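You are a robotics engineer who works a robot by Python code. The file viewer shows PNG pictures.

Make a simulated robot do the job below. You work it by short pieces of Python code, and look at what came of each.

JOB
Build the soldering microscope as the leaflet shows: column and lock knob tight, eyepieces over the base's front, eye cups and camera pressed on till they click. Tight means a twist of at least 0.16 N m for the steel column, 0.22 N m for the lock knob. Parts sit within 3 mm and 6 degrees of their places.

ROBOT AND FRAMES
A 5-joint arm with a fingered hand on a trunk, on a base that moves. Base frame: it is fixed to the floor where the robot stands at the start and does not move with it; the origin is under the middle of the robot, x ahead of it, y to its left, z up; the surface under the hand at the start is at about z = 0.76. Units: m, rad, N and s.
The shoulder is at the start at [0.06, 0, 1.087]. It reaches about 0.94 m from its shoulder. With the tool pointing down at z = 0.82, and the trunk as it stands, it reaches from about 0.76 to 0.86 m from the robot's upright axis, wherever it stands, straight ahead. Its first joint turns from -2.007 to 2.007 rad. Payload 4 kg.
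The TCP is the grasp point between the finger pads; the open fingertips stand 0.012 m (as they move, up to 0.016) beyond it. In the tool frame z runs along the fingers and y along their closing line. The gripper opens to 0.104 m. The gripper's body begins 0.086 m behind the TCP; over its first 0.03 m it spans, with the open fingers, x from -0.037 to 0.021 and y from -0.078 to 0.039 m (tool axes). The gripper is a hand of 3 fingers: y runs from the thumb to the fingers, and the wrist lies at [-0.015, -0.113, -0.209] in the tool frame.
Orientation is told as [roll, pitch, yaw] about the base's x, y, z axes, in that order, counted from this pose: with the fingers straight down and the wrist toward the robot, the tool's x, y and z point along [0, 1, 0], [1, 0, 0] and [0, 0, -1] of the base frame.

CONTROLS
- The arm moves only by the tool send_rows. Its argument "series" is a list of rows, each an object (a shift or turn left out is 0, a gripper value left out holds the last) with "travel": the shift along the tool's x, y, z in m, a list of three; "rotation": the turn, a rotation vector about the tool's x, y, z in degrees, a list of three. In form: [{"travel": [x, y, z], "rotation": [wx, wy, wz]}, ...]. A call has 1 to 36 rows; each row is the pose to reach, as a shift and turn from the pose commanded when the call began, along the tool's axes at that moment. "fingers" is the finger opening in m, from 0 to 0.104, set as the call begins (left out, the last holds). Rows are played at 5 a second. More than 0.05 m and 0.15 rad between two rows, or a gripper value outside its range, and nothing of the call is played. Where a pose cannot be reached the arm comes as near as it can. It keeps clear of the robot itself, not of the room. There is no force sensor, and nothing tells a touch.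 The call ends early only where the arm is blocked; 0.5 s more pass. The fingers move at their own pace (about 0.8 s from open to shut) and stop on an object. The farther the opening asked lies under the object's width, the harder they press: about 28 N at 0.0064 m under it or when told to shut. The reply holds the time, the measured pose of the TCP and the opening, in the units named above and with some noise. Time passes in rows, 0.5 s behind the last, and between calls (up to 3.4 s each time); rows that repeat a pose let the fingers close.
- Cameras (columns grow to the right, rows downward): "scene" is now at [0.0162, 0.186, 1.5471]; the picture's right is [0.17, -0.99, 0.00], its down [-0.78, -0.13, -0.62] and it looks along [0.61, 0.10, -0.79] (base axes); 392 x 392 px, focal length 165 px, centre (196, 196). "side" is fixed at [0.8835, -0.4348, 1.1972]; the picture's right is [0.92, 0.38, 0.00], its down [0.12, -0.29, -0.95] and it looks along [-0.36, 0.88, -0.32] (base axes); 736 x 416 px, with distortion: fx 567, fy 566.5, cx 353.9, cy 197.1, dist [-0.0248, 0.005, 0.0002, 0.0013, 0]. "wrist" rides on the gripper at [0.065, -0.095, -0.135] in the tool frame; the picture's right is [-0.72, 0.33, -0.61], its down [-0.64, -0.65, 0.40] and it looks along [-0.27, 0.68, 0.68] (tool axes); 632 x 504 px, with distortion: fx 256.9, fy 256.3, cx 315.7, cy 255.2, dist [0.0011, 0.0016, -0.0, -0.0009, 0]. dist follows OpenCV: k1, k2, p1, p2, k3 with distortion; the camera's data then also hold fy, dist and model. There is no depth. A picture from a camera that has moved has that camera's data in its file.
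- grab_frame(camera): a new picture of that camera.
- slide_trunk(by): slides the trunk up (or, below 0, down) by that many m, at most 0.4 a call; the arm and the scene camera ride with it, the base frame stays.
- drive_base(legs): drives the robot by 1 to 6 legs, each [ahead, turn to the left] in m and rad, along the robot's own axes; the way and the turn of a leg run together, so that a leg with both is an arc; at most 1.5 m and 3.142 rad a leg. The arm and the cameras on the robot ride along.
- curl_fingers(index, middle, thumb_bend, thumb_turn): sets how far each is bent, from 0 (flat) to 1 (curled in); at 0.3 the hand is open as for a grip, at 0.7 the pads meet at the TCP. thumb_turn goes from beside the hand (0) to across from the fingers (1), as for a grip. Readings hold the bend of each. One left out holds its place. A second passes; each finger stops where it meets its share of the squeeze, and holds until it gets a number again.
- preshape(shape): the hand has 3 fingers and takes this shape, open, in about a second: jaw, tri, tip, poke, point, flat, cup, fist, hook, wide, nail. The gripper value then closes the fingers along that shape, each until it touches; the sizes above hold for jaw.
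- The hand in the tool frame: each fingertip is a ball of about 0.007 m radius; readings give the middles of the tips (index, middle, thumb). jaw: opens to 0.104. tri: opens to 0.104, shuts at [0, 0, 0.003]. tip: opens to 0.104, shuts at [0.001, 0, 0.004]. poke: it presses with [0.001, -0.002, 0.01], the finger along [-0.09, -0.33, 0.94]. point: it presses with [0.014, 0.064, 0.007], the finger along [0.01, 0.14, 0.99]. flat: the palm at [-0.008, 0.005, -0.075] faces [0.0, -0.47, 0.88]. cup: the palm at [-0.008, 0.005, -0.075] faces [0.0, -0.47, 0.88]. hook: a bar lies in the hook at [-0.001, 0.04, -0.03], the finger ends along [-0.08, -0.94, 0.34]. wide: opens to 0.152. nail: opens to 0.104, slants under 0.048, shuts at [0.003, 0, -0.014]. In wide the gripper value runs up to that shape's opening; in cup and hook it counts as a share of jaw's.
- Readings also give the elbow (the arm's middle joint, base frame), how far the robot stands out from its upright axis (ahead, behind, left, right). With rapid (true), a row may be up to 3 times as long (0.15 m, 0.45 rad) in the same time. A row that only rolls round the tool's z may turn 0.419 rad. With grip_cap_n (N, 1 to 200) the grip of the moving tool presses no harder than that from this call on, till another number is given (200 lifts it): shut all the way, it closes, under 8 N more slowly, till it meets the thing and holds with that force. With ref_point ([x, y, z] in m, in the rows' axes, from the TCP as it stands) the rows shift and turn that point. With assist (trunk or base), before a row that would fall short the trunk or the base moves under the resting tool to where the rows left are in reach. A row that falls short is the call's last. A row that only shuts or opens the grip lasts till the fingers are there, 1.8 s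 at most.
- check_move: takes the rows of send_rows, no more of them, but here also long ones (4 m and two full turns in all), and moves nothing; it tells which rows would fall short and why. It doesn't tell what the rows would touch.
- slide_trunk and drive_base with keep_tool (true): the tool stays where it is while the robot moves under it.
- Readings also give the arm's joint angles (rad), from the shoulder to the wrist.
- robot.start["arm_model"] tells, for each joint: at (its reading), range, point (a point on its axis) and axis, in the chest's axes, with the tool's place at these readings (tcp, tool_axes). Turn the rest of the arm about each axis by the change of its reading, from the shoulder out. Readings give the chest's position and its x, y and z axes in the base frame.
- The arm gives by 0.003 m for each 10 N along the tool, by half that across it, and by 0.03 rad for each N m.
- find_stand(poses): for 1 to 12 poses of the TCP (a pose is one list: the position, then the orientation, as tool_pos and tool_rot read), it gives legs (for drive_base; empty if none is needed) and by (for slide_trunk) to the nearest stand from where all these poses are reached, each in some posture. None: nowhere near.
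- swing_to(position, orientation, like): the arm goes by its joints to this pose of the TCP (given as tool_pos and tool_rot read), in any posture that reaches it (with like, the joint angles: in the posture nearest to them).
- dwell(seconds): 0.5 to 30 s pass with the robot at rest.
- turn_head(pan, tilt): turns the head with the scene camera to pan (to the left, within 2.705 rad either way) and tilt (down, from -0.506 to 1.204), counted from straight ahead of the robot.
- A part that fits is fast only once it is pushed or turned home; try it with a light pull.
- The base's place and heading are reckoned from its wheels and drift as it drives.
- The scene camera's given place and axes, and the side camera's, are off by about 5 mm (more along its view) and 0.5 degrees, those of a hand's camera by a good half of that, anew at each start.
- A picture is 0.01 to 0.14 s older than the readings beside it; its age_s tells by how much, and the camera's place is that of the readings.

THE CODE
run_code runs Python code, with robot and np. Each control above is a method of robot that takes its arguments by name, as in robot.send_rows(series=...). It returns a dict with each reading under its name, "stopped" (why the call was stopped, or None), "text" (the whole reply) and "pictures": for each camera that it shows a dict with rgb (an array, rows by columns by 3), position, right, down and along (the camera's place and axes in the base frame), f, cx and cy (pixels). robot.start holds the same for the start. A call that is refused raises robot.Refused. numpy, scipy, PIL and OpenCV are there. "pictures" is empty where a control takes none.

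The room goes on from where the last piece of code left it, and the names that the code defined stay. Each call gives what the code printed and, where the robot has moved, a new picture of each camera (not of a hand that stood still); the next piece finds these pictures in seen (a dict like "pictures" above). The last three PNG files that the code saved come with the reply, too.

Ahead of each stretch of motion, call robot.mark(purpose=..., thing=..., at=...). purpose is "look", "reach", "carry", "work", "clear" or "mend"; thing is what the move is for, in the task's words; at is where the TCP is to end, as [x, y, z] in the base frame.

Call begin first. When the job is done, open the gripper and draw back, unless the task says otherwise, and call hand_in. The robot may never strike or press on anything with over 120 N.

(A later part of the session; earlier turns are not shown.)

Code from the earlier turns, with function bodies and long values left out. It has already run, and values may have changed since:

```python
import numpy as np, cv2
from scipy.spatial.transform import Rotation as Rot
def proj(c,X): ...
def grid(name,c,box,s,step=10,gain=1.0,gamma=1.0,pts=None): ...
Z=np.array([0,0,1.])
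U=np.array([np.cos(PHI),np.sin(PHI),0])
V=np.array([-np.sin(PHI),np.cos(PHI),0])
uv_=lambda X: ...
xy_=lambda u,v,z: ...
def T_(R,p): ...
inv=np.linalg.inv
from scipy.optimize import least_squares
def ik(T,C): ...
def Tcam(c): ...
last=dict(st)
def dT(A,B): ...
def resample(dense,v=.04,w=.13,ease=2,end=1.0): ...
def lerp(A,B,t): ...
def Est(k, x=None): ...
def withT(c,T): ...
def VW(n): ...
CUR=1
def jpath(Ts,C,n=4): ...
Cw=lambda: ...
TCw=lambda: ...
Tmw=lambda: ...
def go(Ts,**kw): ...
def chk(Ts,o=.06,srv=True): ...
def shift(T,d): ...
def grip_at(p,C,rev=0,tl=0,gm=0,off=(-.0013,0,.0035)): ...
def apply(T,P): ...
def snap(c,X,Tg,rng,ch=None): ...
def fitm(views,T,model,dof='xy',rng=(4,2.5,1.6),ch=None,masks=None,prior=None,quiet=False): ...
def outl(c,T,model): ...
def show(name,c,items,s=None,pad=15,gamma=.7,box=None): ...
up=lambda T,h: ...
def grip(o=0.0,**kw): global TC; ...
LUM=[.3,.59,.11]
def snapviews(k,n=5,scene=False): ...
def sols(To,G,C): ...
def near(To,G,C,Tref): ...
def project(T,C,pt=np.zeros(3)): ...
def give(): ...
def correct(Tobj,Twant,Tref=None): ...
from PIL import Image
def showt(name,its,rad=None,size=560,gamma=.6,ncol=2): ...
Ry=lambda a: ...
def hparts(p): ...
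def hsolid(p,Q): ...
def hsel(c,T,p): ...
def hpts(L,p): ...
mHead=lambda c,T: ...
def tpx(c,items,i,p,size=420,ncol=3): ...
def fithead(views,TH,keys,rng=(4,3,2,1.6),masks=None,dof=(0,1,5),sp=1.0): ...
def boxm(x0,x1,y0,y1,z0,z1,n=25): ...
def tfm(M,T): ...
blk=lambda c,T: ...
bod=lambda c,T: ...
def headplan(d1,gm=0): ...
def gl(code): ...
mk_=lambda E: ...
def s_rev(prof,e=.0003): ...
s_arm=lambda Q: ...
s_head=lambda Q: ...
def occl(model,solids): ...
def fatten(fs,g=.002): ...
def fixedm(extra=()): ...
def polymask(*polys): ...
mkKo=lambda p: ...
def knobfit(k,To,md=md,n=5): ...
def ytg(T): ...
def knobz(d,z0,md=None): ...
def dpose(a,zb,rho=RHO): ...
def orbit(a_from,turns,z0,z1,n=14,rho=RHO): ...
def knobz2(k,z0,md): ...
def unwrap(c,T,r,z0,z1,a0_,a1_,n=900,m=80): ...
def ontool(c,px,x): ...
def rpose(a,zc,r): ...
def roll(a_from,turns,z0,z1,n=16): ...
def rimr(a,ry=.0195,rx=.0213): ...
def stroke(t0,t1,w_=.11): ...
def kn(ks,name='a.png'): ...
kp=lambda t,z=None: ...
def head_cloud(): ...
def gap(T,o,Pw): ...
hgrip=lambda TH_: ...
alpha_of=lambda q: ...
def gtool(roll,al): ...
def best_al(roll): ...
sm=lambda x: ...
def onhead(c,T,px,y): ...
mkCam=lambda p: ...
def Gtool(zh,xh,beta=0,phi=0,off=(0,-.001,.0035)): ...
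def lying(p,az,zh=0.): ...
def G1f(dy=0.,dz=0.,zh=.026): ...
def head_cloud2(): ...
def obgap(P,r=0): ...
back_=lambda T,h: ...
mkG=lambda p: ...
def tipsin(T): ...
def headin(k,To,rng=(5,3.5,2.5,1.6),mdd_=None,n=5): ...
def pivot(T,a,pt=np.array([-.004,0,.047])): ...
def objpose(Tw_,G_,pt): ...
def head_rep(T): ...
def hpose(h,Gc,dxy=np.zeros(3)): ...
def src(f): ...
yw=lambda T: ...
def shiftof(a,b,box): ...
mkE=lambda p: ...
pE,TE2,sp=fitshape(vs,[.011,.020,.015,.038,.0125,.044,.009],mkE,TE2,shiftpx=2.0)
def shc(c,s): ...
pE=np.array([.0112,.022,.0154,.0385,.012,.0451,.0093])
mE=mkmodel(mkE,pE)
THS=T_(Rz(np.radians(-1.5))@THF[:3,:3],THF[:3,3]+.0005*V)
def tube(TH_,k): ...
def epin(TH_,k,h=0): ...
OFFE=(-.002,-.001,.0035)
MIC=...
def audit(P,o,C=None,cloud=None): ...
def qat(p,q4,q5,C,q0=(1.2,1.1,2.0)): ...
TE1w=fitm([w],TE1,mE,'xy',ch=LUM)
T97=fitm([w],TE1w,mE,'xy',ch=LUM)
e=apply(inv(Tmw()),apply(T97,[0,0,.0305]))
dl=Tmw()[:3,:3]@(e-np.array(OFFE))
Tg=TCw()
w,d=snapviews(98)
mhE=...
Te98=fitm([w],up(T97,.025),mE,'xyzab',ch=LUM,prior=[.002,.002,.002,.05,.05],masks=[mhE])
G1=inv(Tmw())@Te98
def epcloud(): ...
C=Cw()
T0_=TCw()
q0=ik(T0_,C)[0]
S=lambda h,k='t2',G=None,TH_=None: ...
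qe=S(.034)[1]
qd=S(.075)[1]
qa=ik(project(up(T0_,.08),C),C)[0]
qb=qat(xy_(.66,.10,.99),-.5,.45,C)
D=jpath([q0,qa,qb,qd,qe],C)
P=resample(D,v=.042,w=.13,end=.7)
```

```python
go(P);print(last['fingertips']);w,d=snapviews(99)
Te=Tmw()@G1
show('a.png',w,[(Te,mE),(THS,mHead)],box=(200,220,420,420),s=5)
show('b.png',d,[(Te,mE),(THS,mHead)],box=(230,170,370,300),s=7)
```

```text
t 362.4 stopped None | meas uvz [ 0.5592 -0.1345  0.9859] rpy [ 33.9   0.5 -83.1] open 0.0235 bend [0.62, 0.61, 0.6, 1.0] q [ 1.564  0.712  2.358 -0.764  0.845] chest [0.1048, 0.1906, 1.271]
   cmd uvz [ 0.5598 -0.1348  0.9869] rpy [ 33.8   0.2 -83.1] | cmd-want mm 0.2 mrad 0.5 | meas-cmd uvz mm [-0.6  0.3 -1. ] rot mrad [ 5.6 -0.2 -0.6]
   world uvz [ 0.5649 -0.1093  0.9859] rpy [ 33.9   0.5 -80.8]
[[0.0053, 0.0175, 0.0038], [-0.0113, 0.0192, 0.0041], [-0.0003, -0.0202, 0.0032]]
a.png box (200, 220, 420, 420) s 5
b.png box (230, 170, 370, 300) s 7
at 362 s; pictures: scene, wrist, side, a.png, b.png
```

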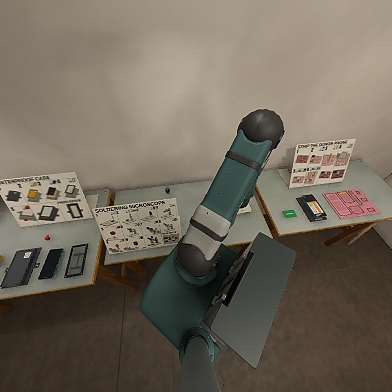

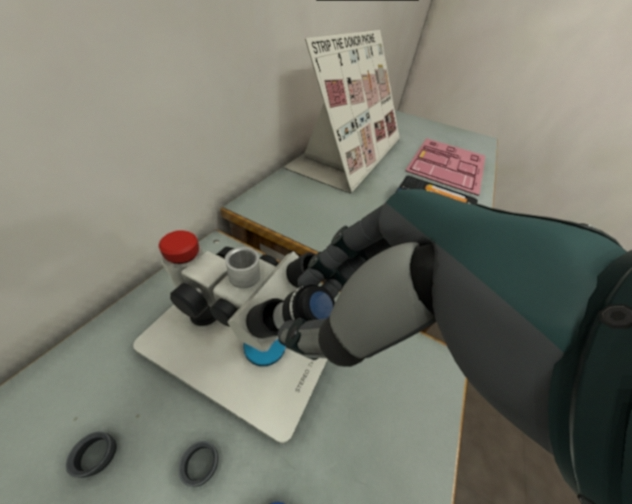

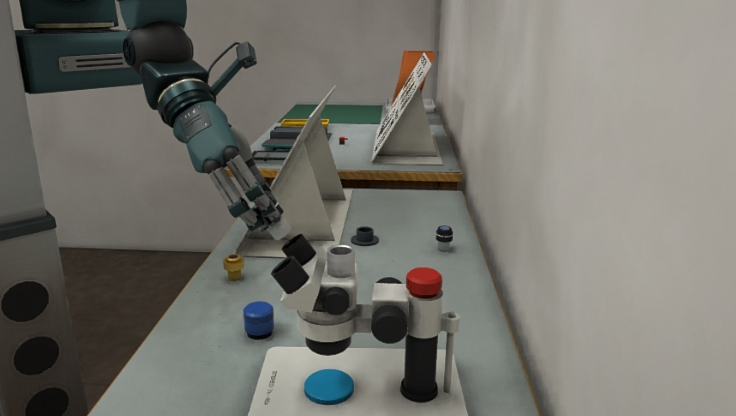

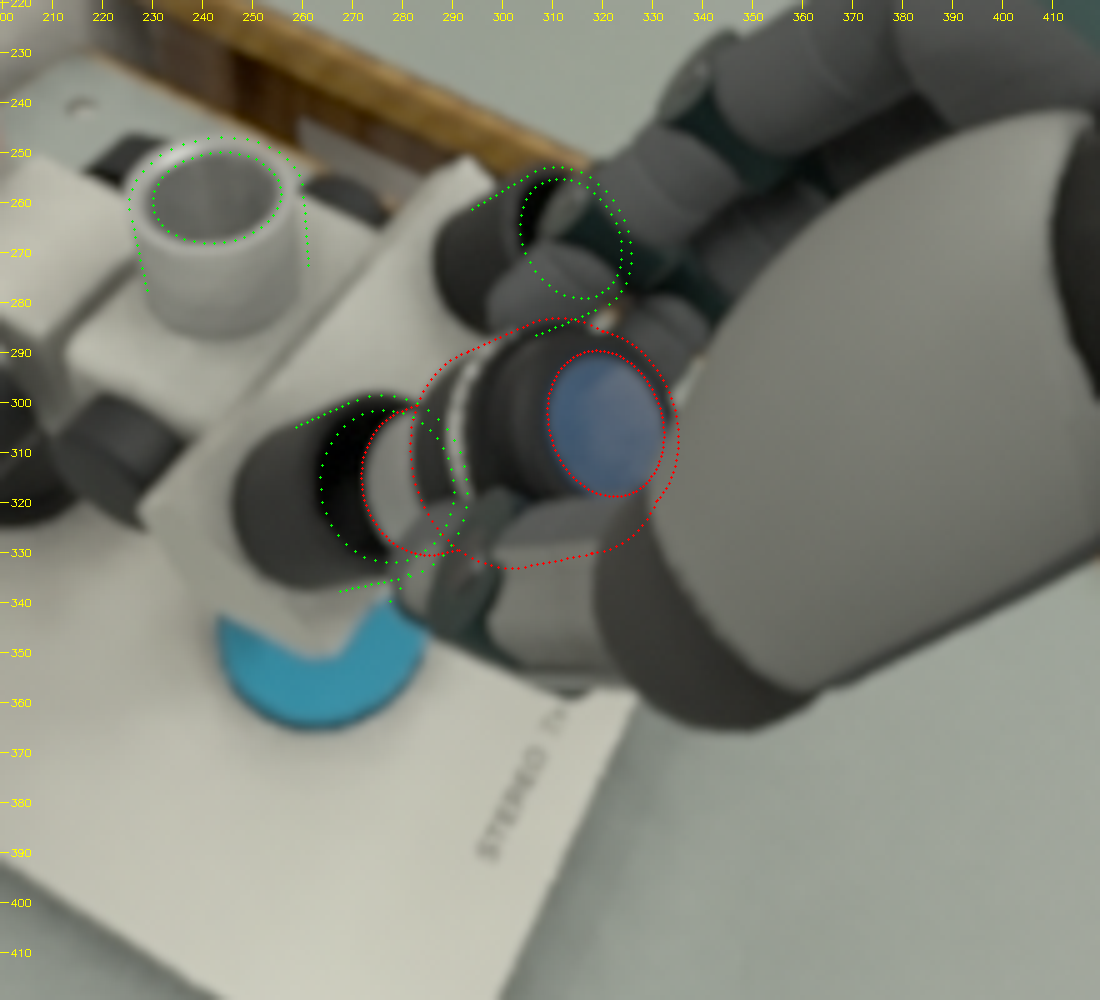

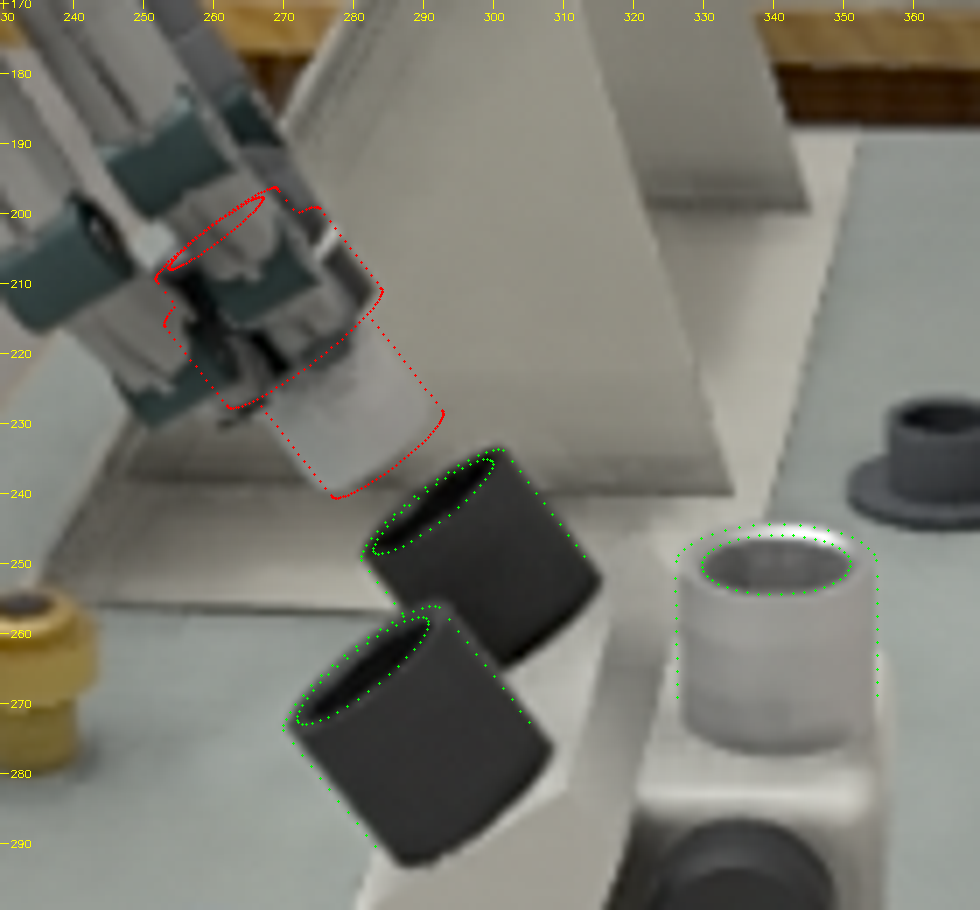

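```python
def pair(w,d,To,mo,so,TH_,mh,sh_,mo_w,mh_w,mo_d,mh_d=None,rng=(3.5,2.5,1.8,1.5),ph=(.002,.001,.002,.004,.004,.02),po=(.005,.005,.005,.06,.06,.06),pe=(.003,.003,.003,.005,.005,.005),pic='a.png',base=None):
    """To: held part (model mo, solid so); TH_: head (model mh, solid sh_). masks: object/head in wrist/side"""
    Bm=np.stack([U,V,Z],1);pc=apply(Tcam(w),[0,0,.17]);Tc_=Tcam(w);pO=apply(To,[0,0,.015]);pH=apply(TH_,[0,0,.044])
    def D6(x,p): R=Rot.from_rotvec(Bm@x[3:]).as_matrix();return T_(R,p-R@p+Bm@x[:3])
    un=lambda x:(withT(w,D6(x[:6],pc)@Tc_),D6(x[6:12],pO)@To,D6(x[12:18],pH)@TH_)
    x=np.zeros(22);pr=np.r_[pe,po,ph,.4,.4,.4,.4]
    for rg in rng:
        cw,T,H=un(x);dat=[];mo2=occl(mo,[(H,sh_)]);mh2=occl(mh,[(T,fatten(so))])
        for c,Tx,m,mk in ((cw,T,mo2,mo_w),(d,T,mo2,mo_d),(cw,H,mh2,mh_w),(d,H,mh2,mh_d)):
            M=m(c,Tx);X=apply(Tx,M[:,:3]);E,n,ok,g=snap(c,X,M[:,3:]@Tx[:3,:3].T,rg,LUM)
            if mk is not None: ok&=mk(E)
            px=proj(c,X);sg=np.sign(((px-px.mean(0))*n).sum(1)) if Tx is T else np.zeros(len(n));g=np.sqrt(np.minimum(g/max(4,np.median(g[ok])),1))*np.sqrt(100/max(100,ok.sum()))
            nn=n*np.where(sg==0,1,sg)[:,None];dat.append((M[ok,:3],E[ok],nn[ok],g[ok],abs(sg[ok])))
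        def f(x,parts=False):
            cw,T,H=un(x)
            r=[g*(((proj(c,apply(Tx,M)).reshape(-1,2)-E)*n).sum(1)+x[18+k]*b) for k,((M,E,n,g,b),c,Tx) in enumerate(zip(dat,(cw,d,cw,d),(T,T,H,H)))]
            if parts: return r
            fs=.4+.3*(rg-1.5);r=np.concatenate(r);return np.r_[np.sign(r)*np.sqrt(2*fs*fs*(np.sqrt(1+(r/fs)**2)-1)),x/pr*.7]
        x=least_squares(f,x,x_scale=np.r_[[1e-3]*18,1,1,1,1],max_nfev=20).x
    cw,T,H=un(x)
    print('pair: cam',np.round(1000*x[:6],1),'obj',np.round(1000*x[6:12],1),'head',np.round(1000*x[12:18],1),'bias',np.round(x[18:20],2),'res',[(len(r),round(float(np.median(abs(r))),2)) for r in f(x,True)])
    head_rep(H)
    if pic:
        ims=[]
        for c,ks in((cw,(0,2)),(d,(1,3))):
            pts=[proj(c,apply(Tx,dat[k][0])).reshape(-1,2) for k,Tx in zip(ks,(T,H))];a=np.vstack(pts);ce=(a.max(0)+a.min(0))/2;r=int((a.max(0)-a.min(0)).max()*.55)+4
            x0,y0=int(ce[0])-r,int(ce[1])-r;im=Image.fromarray((255*(np.clip(c['rgb'],0,255)/255.)**.6).astype(np.uint8)).crop((x0,y0,x0+2*r,y0+2*r)).resize((800,800),Image.BICUBIC)
            from PIL import ImageDraw
            dr=ImageDraw.Draw(im)
            for P_,col in zip(pts,((255,0,0),(0,255,0))):
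                for p in (P_-[x0,y0]+.5)*800/(2*r): dr.ellipse([p[0]-1,p[1]-1,p[0]+1,p[1]+1],fill=col)
            ims.append(im)
        o=Image.new('RGB',(1600,800));o.paste(ims[0],(0,0));o.paste(ims[1],(800,0));o.save(pic)
    return T,H,D6(x[:6],pc)
def rel(T,Ts,h=0):
    R_=inv(Ts)@T;p=R_[:3,3];a=R_[:3,2];print('   in socket frame mm',np.round(1000*p,1),'tilt',np.round(a[:2],3));return R_
sE=s_rev(mkE(pE)[0])
fing=[(294,276),(303,250),(335,220),(420,180),(420,240),(345,298),(330,292),(315,284),(297,289)]
thb=[(275,335),(283,317),(300,315),(312,318),(328,316),(333,300),(345,278),(420,200),(640,200),(640,510),(440,510),(440,380),(275,375)]
mhH=polymask(fing,thb);mhE=polymask(thb)
mdE=polymask([(230,180),(275,180),(274,205),(278,220),(266,226),(262,236),(230,240)])
Te99,H99,E99=pair(w,d,Te,mE,sE,THS,mHead,s_head,mhE,mhH,mdE);rel(Te99,tube(H99,'t2'));
```

```text
pair: cam [-1.3  1.   0.5  1.9  1.7 -0.7] obj [-1.9  1.4  0.2 -1.6  8.  -0.9] head [-0.3  1.2 -0.1  1.7  5.1  2.3] bias [-0.03  0.13] res [(229, 0.07), (118, 0.18), (118, 0.26), (254, 0.17)]
barrel vs ring [ -0.5   1.8 -44.1] axis [ 0.005 -0.002  1.   ] yaw 180.6
   in socket frame mm [ 2.6 -1.  12.4] tilt [-0.002 -0.   ]
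at 362 s; pictures: a.png
```

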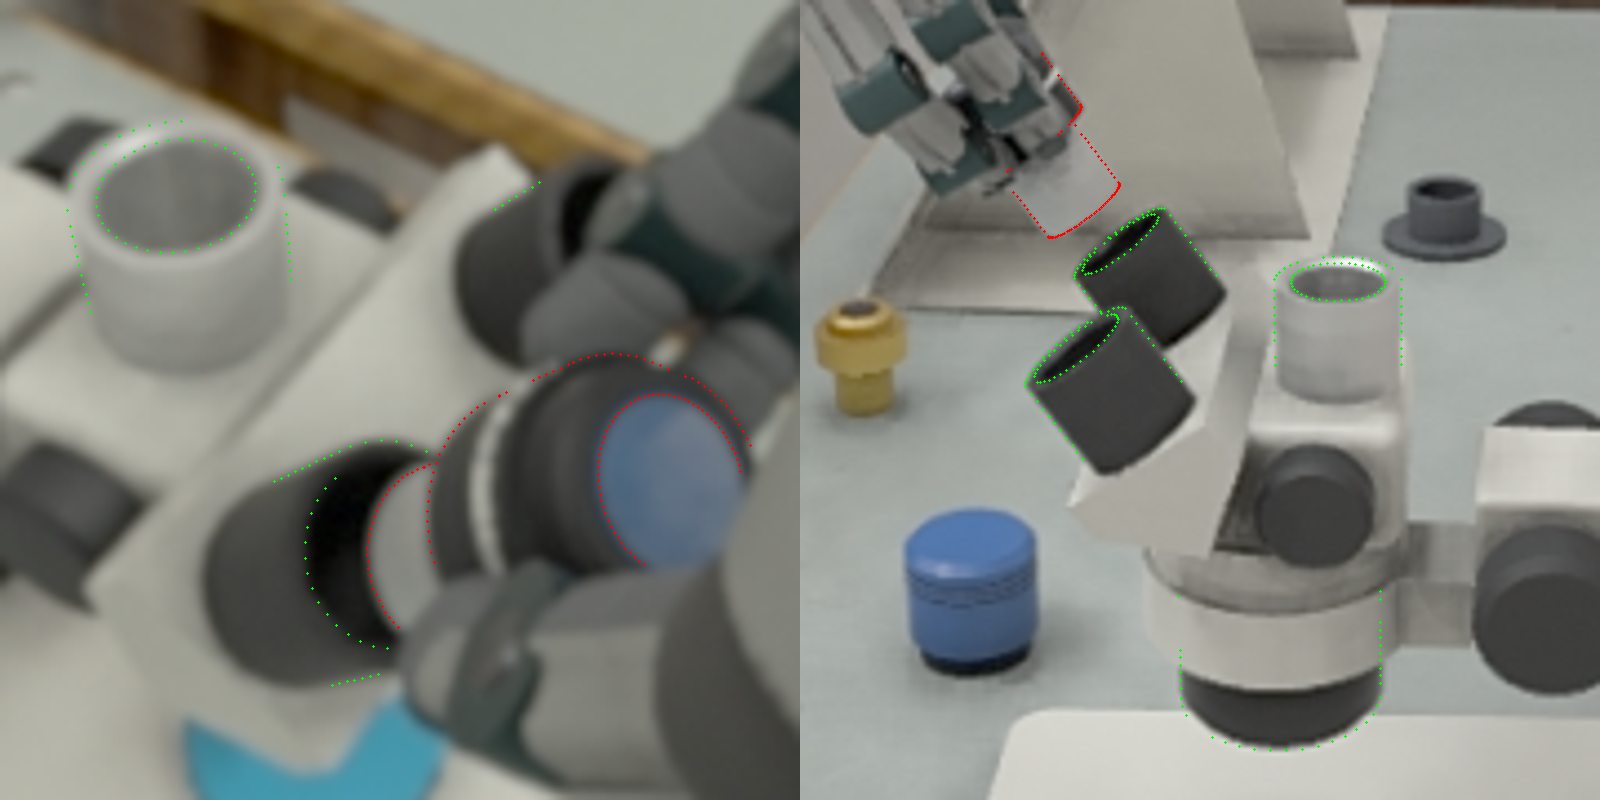

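```python
Tn,Gc=correct(Te99,epin(H99,'t2',pE[1]+.003));T0_=TCw();print(dT(T0_,Tn))
P=[project(lerp(T0_,Tn,t),Cw()) for t in (.5,.85,1)];go(P)
w,d=snapviews(100)
Te=Tmw()@G1;Te=TCw()@Gc
mdE=polymask([(230,180),(279,180),(279,210),(283,225),(271,232),(267,242),(230,245)])
Te100,H100,E100=pair(w,d,Te,mE,sE,H99,mHead,s_head,mhE,mhH,mdE);rel(Te100,tube(H100,'t2'));
```

```text
(np.float64(0.00980379614003992), 0.01730699649074426)
t 363.3 stopped None | meas uvz [ 0.5669 -0.1368  0.9816] rpy [ 34.1  -0.5 -82.2] open 0.0241 bend [0.62, 0.61, 0.6, 1.0] q [ 1.555  0.738  2.335 -0.787  0.838] chest [0.1046, 0.1906, 1.271]
   cmd uvz [ 0.5672 -0.1358  0.9805] rpy [ 33.9  -0.3 -82.3] | cmd-want mm 0.1 mrad 0.2 | meas-cmd uvz mm [-0.4 -1.   1. ] rot mrad [-2.  -3.8  1.3]
   world uvz [ 0.5727 -0.1113  0.9816] rpy [ 34.1  -0.5 -79.9]
pair: cam [-1.7  2.1 -0.   0.1  1.   1.1] obj [-0.2 -0.3  1.6 -5.3 -6.7 -3.7] head [-0.2  1.  -0.5  1.5  1.6 -3.6] bias [-0.03  0.14] res [(218, 0.07), (113, 0.14), (101, 0.3), (227, 0.17)]
barrel vs ring [ -0.8   2.8 -44.6] axis [ 0.007 -0.003  1.   ] yaw 180.4
   in socket frame mm [-1.   1.4  4.6] tilt [ 0.008 -0.006]
at 363 s; pictures: scene, wrist, side, a.png
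```

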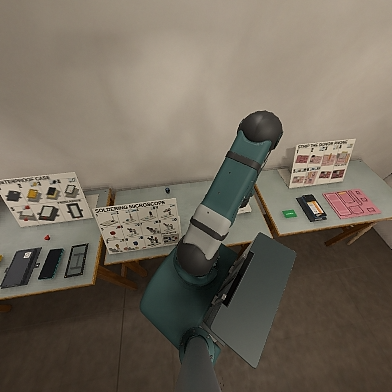

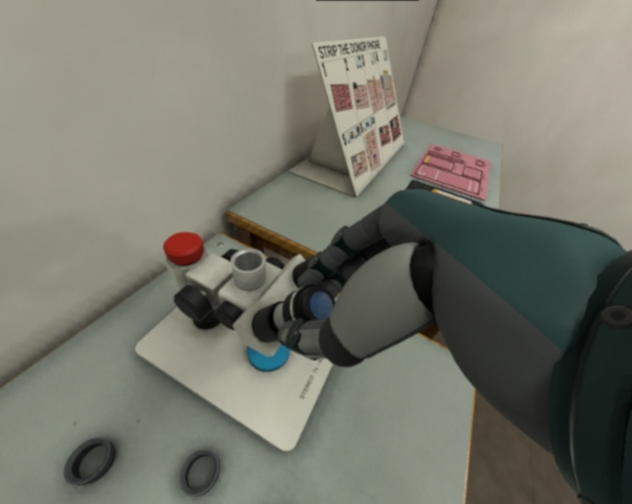

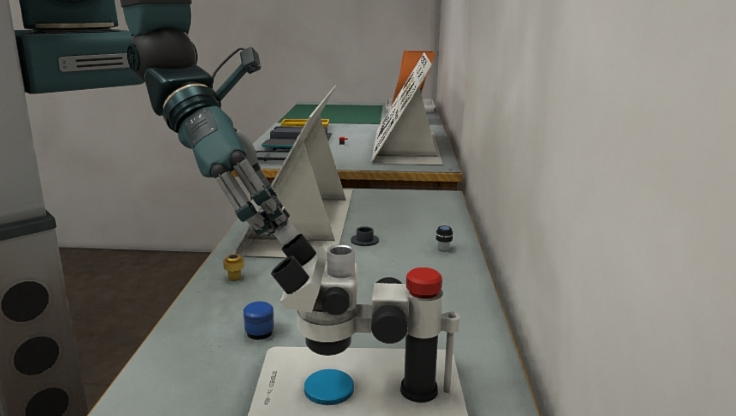

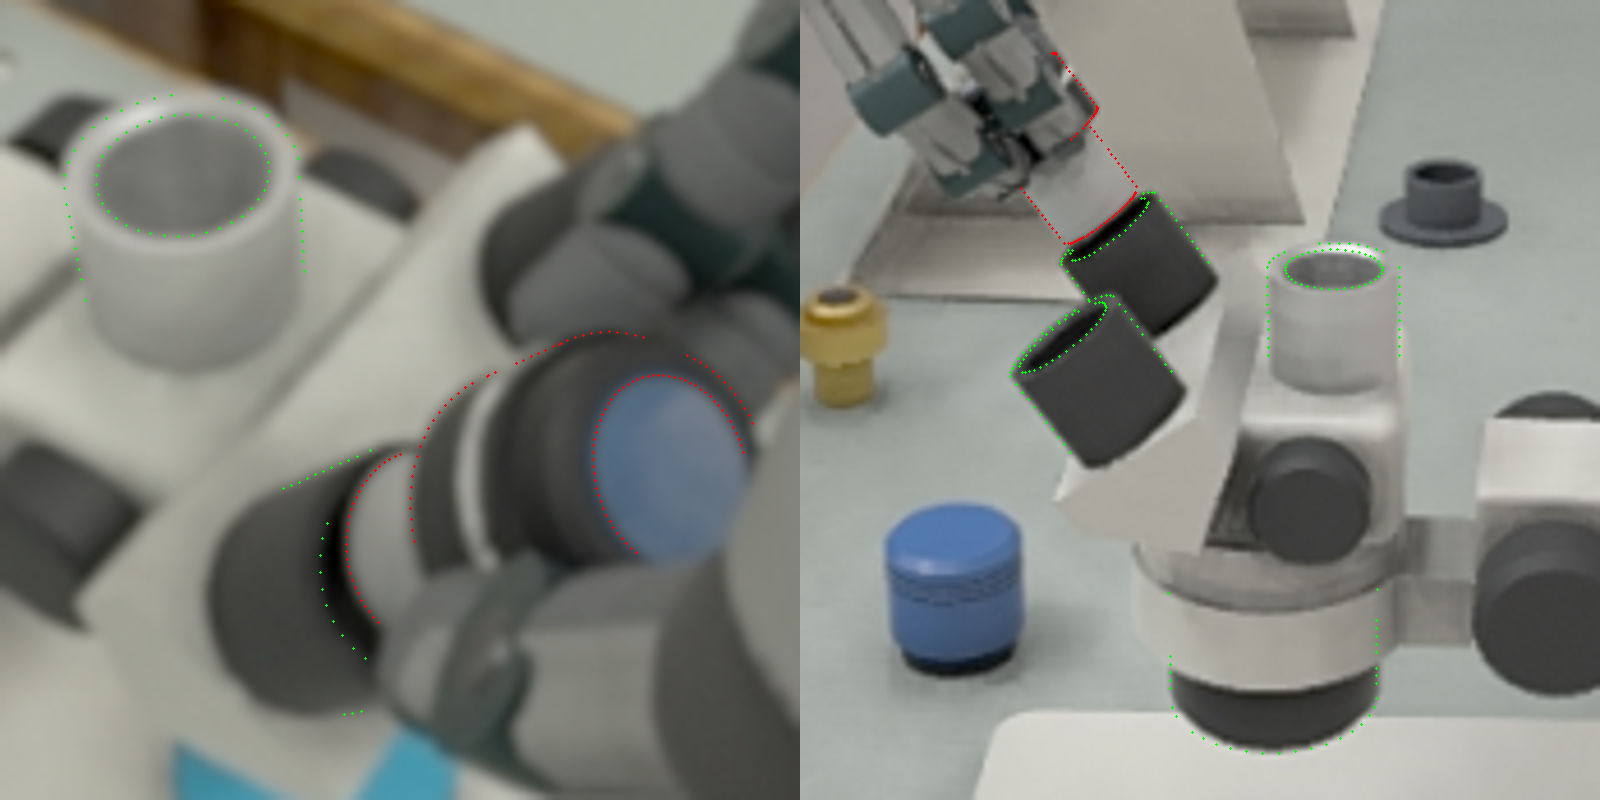

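```python
Ts_=tube(H100,'t2');T0_=TCw();C=Cw();Gc=inv(T0_)@Te100
def sock(Ts_,z,x=0,y=0): return Ts_@T_(np.eye(3),[x,y,z])
P=[near(sock(Ts_,z,-.0003,.0003),Gc,C,T0_) for z in (.0035,.0015,-.001,-.004)];go(P)
w,d=snapviews(101);print(last['fingertips'])
Te=TCw()@Gc
mdE=polymask([(230,180),(283,180),(283,215),(287,230),(275,237),(271,247),(230,250)])
Te101,H101,E101=pair(w,d,Te,mE,sE,H100,mHead,s_head,mhE,mhH,mdE);rel(Te101,tube(H101,'t2'));
```

```text
t 364.4 stopped None | meas uvz [ 0.5701 -0.1352  0.9726] rpy [ 33.5  -0.4 -81.5] open 0.0241 bend [0.62, 0.61, 0.6, 1.0] q [ 1.548  0.763  2.316 -0.784  0.827] chest [0.1048, 0.1905, 1.271]
   cmd uvz [ 0.5716 -0.1351  0.9732] rpy [ 33.4  -0.5 -81.3] | cmd-want mm 0.2 mrad 0.1 | meas-cmd uvz mm [-1.5 -0.1 -0.6] rot mrad [ 2.5 -1.9 -2.5]
   world uvz [ 0.5758 -0.1095  0.9726] rpy [ 33.5  -0.4 -79.2]
[[0.0053, 0.0175, 0.0038], [-0.0113, 0.0192, 0.0041], [-0.0003, -0.0202, 0.0032]]
pair: cam [-1.2  2.   0.2  3.3 -1.6  2.4] obj [ -0.3   0.3  -1.2  -9.4 -23.3  -6.3] head [-0.2  0.7 -0.4 -0.1 -0.3  0.9] bias [-0.1   0.33] res [(223, 0.13), (84, 0.22), (98, 0.28), (202, 0.18)]
barrel vs ring [ -0.9   3.5 -45.1] axis [ 0.006 -0.003  1.   ] yaw 180.5
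   in socket frame mm [-0.   1.  -4.4] tilt [ 0.023 -0.012]
at 364 s; pictures: scene, wrist, side, a.png
```

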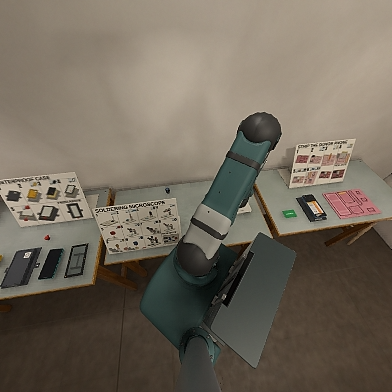

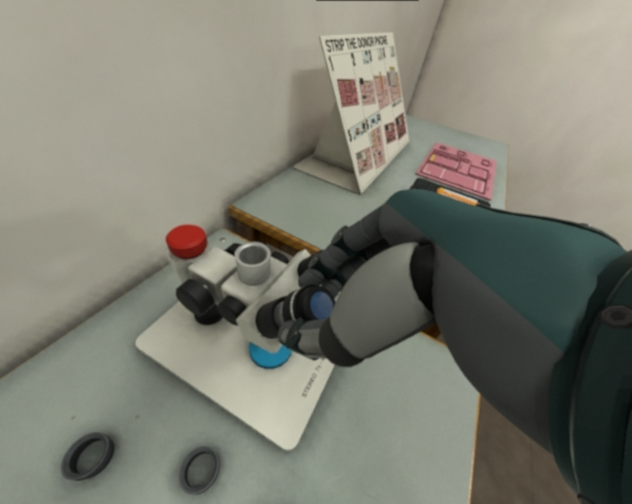

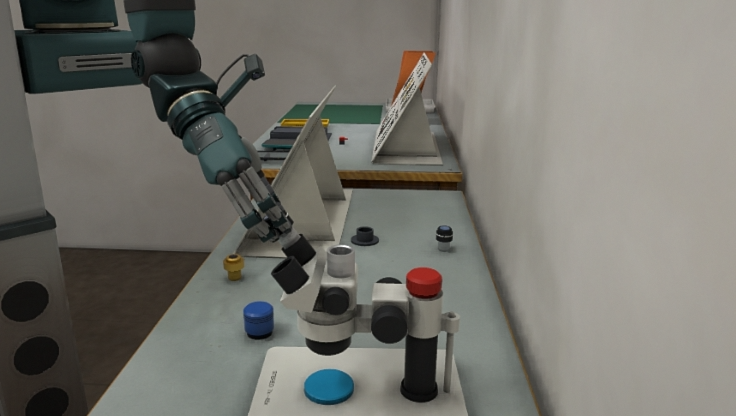

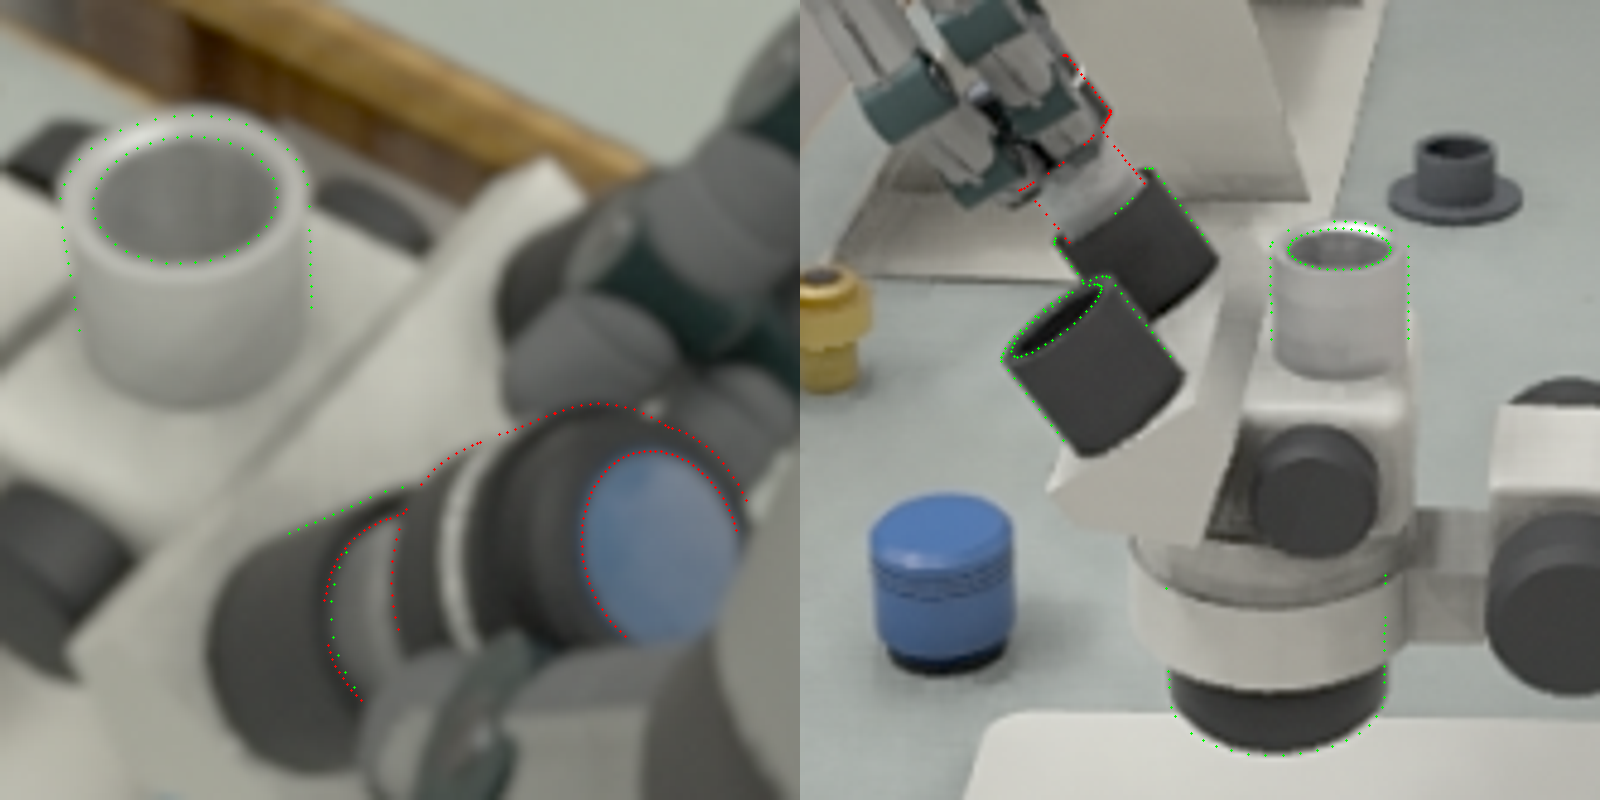

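```python
T0_=TCw()
P=[near(sock(Ts_,z,-.0003,.0003),Gc,C,T0_) for z in (-.008,-.013,-.018,-.0215,-.024)]
robot.mark(purpose='work',thing='eyepiece',at=[float(x) for x in (inv(Est(CUR))@P[-1])[:3,3]])
go(P);give()
w,d=snapviews(102)
Te=sock(Ts_,-.022)
mdE=polymask([(230,180),(293,180),(293,228),(297,241),(284,249),(280,259),(230,262)])
Te102,H102,E102=pair(w,d,Te,mE,sE,THS,mHead,s_head,mhE,mhH,mdE);rel(Te102,tube(H102,'t2'));
grid('b.png',d,(250,190,340,280),10,10,gamma=.5)
```

```text
t 365.9 stopped None | meas uvz [ 0.5816 -0.1353  0.9575] rpy [ 33.1  -1.3 -79.8] open 0.0247 bend [0.63, 0.62, 0.6, 1.0] q [ 1.531  0.822  2.271 -0.808  0.808] chest [0.1034, 0.1904, 1.2703]
   cmd uvz [ 0.5833 -0.1351  0.9566] rpy [ 33.1  -1.7 -79.6] | cmd-want mm 0.1 mrad 0.3 | meas-cmd uvz mm [-1.7 -0.2  0.9] rot mrad [ 6.7  1.2 -2.1]
   world uvz [ 0.5873 -0.1091  0.9575] rpy [ 33.1  -1.3 -77.4]
   give: joints mrad [ 1. -7.  0. 12.  4.] rot [ 6.7  1.2 -2.1] tips [[0.0064, 0.0171, 0.0026], [-0.0111, 0.0181, 0.0034], [-0.0003, -0.0202, 0.0032]]
pair: cam [-0.5  0.1 -0.2  1.6 -1.   1.5] obj [-0.7  1.  -0.7 40.4 28.1 19.9] head [-0.   1.5 -0.5 -0.3  3.5 -9.8] bias [0.19 0.37] res [(125, 0.11), (73, 0.2), (85, 0.39), (196, 0.22)]
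barrel vs ring [ -0.2   2.  -44.5] axis [0.003 0.    1.   ] yaw 179.9
   in socket frame mm [  1.8  -2.  -21.7] tilt [-0.031  0.052]
at 366 s; pictures: scene, wrist, side, a.png, b.png
```

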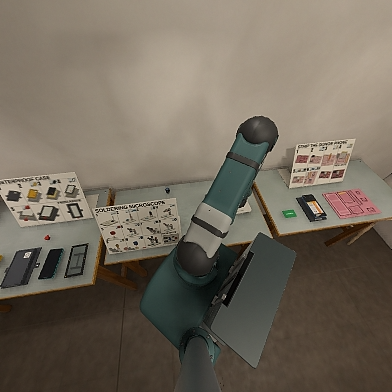

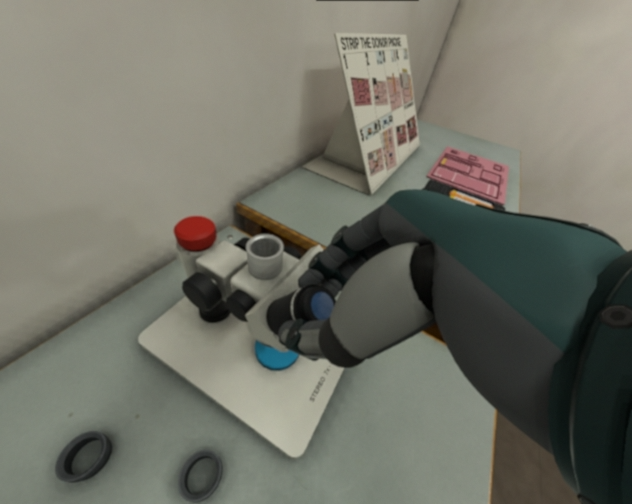

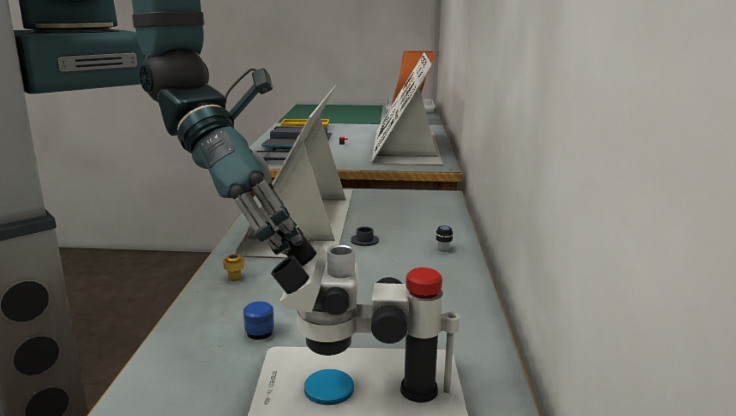

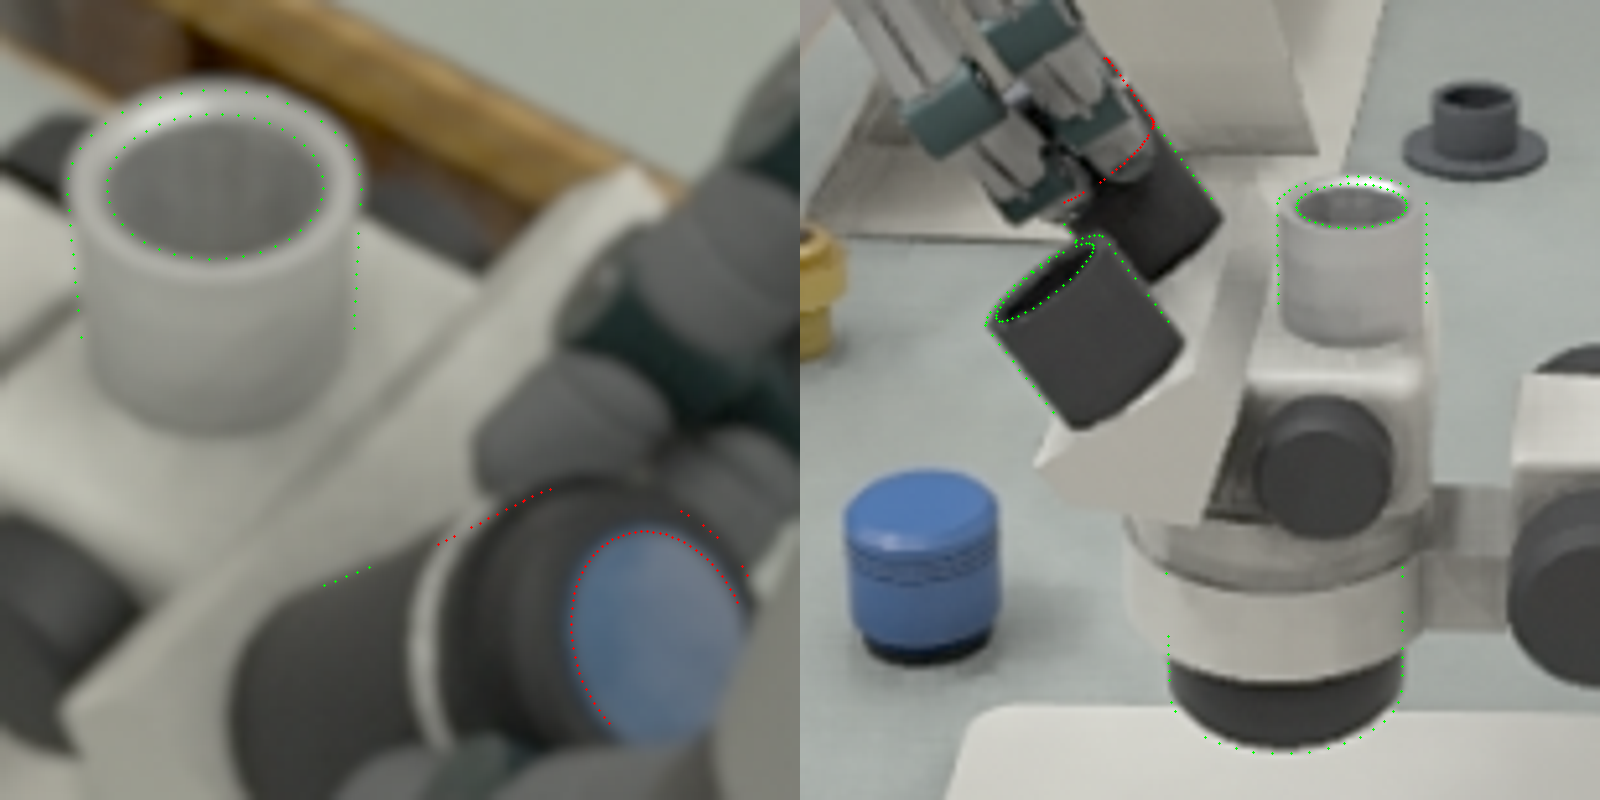

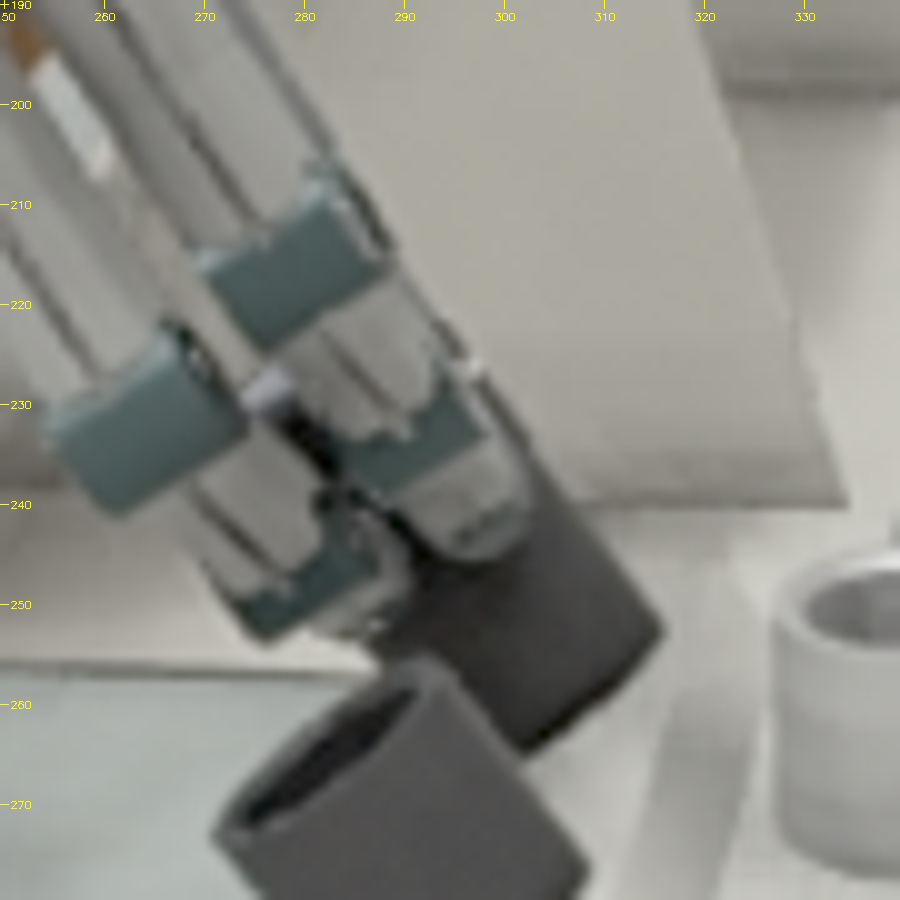

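```python
a=VW('D99')['rgb'].astype(float)
for k in('D101','D102'):
    b=VW(k)['rgb'].astype(float);print(k,'t1',shiftof(a,b,(265,262,312,298)),'port',shiftof(a,b,(322,240,360,280)),'zoom',shiftof(a,b,(316,282,352,318)),'block',shiftof(a,b,(364,272,410,348)))
T0_=TCw();C=Cw();HELD=None
Pout=[near(sock(Ts_,z,-.0003,.0003),Gc,C,T0_) for z in (-.023,-.020,-.010,.005)]
TgE2=grip_at(TE2[:3,3]+[0,0,.031]+.002*U,C,0,0,0,off=OFFE);qh=ik(project(up(TgE2,.05),C),C)[0];qc=ik(project(shift(TgE2,.10*Z-.01*U),C),C)[0]
q1=ik(Pout[-1],C)[0];qd=ik(near(sock(Ts_,.05),Gc,C,T0_),C)[0];qb=qat(xy_(.70,.10,.99),-.5,.45,C)
D=jpath([q1,qd,qb,qc,qh],C);P=resample(D,v=.045,w=.14)
def epc(T): return apply(T,epcloud())
MIC=np.vstack([MIC,epc(epin(THS,'t2'))]);audit(Pout+P,.048);chk(Pout+P,.048)
```

```text
D101 t1 (array([-0.06,  0.09], dtype=float32), 0.998) port (array([-0.07,  0.07], dtype=float32), 0.992) zoom (array([-0.09,  0.12], dtype=float32), 0.998) block (array([-0.1 ,  0.06], dtype=float32), 0.999)
D102 t1 (array([ 0.15, -0.15], dtype=float32), 0.988) port (array([0.1 , 0.08], dtype=float32), 0.987) zoom (array([-0.12,  0.05], dtype=float32), 0.998) block (array([-0.11,  0.05], dtype=float32), 0.999)
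u v z | leaflet wall mic parts table
[[ 588 -109  957  252  266    9  165  182]
 [ 587 -109  960  253  268   10  167  185]
 [ 581 -109  968  257  274   10  173  193]
 [ 572 -109  981  265  283   13  183  204]
 [ 565 -110  993  273  291   22  194  216]
 [ 567  -98 1008  272  288   28  206  232]
 [ 594  -69 1009  247  258   24  205  232]
 [ 619  -40 1006  220  229   50  206  230]
 [ 643   -9 1002  194  202   77  209  227]
 [ 665   24  996  170  177  109  209  223]
 [ 687   56  990  147  151  143  199  217]
 [ 707   90  981  127  125  180  192  209]
 [ 727  124  971  112  102  212  189  199]
 [ 745  159  959  103   80  244  194  186]
 [ 763  195  944  101   61  272  207  172]
 [ 778  232  927  101   44  301  223  155]
 [ 789  270  908  101   32  332  242  137]
 [ 798  305  885  102   21  361  261  114]
 [ 804  314  859   94   15  360  260   88]
 [ 806  314  844   88   13  356  257   74]]
rows 20 leaflet 0.088 wall 0.013 oop 0.0003 limit 0.18 q4min 1.53
every row is in reach
at 366 s; pictures: scene, wrist, side
```

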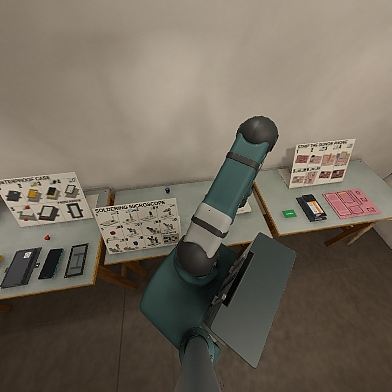

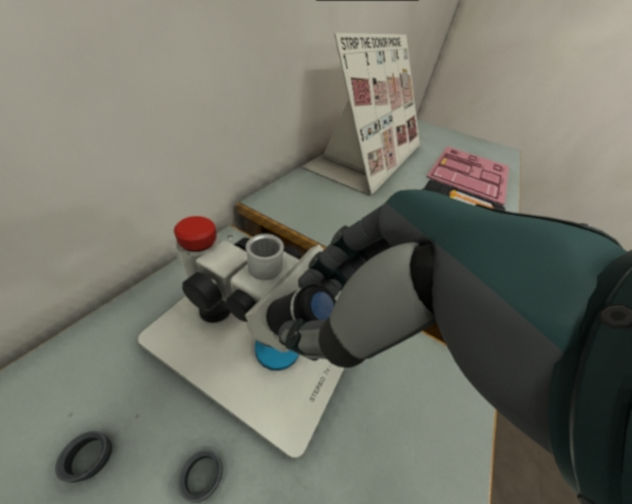

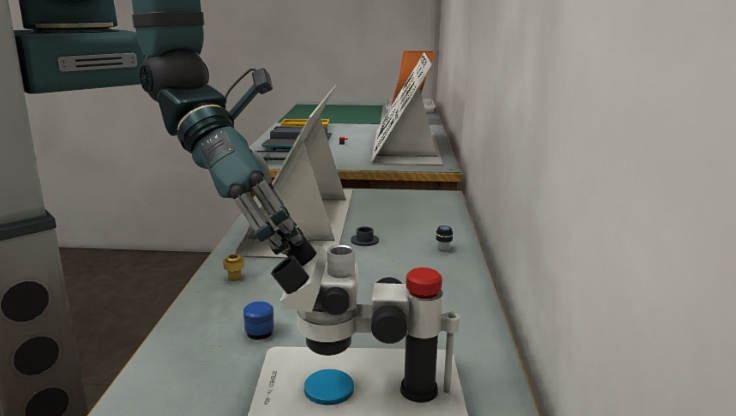

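```python
W2B=lambda T:[float(x) for x in (inv(Est(CUR))@T)[:3,3]]
robot.mark(purpose='clear',thing='eyepiece',at=W2B(Pout[-1]))
go(Pout,fingers=.046);w,d=snapviews(103)
grid('b.png',d,(240,180,370,310),7,10,gamma=.55,pts=[(outl(d,epin(THS,'t2'),mE),(255,0,0))])
```

```text
t 367.2 stopped None | meas uvz [ 0.5656 -0.1346  0.9804] rpy [ 33.8  -0.2 -82. ] open 0.0469 bend [0.53, 0.53, 0.53, 1.0] q [ 1.553  0.738  2.334 -0.775  0.836] chest [0.1039, 0.1907, 1.2702]
   cmd uvz [ 0.5668 -0.135   0.9808] rpy [ 33.5   0.  -82.1] | cmd-want mm 0.3 mrad 0.2 | meas-cmd uvz mm [-1.2  0.4 -0.4] rot mrad [-2.7 -5.9  1.2]
   world uvz [ 0.5713 -0.109   0.9804] rpy [ 33.8  -0.2 -79.7]
at 367 s; pictures: scene, wrist, side, b.png
```

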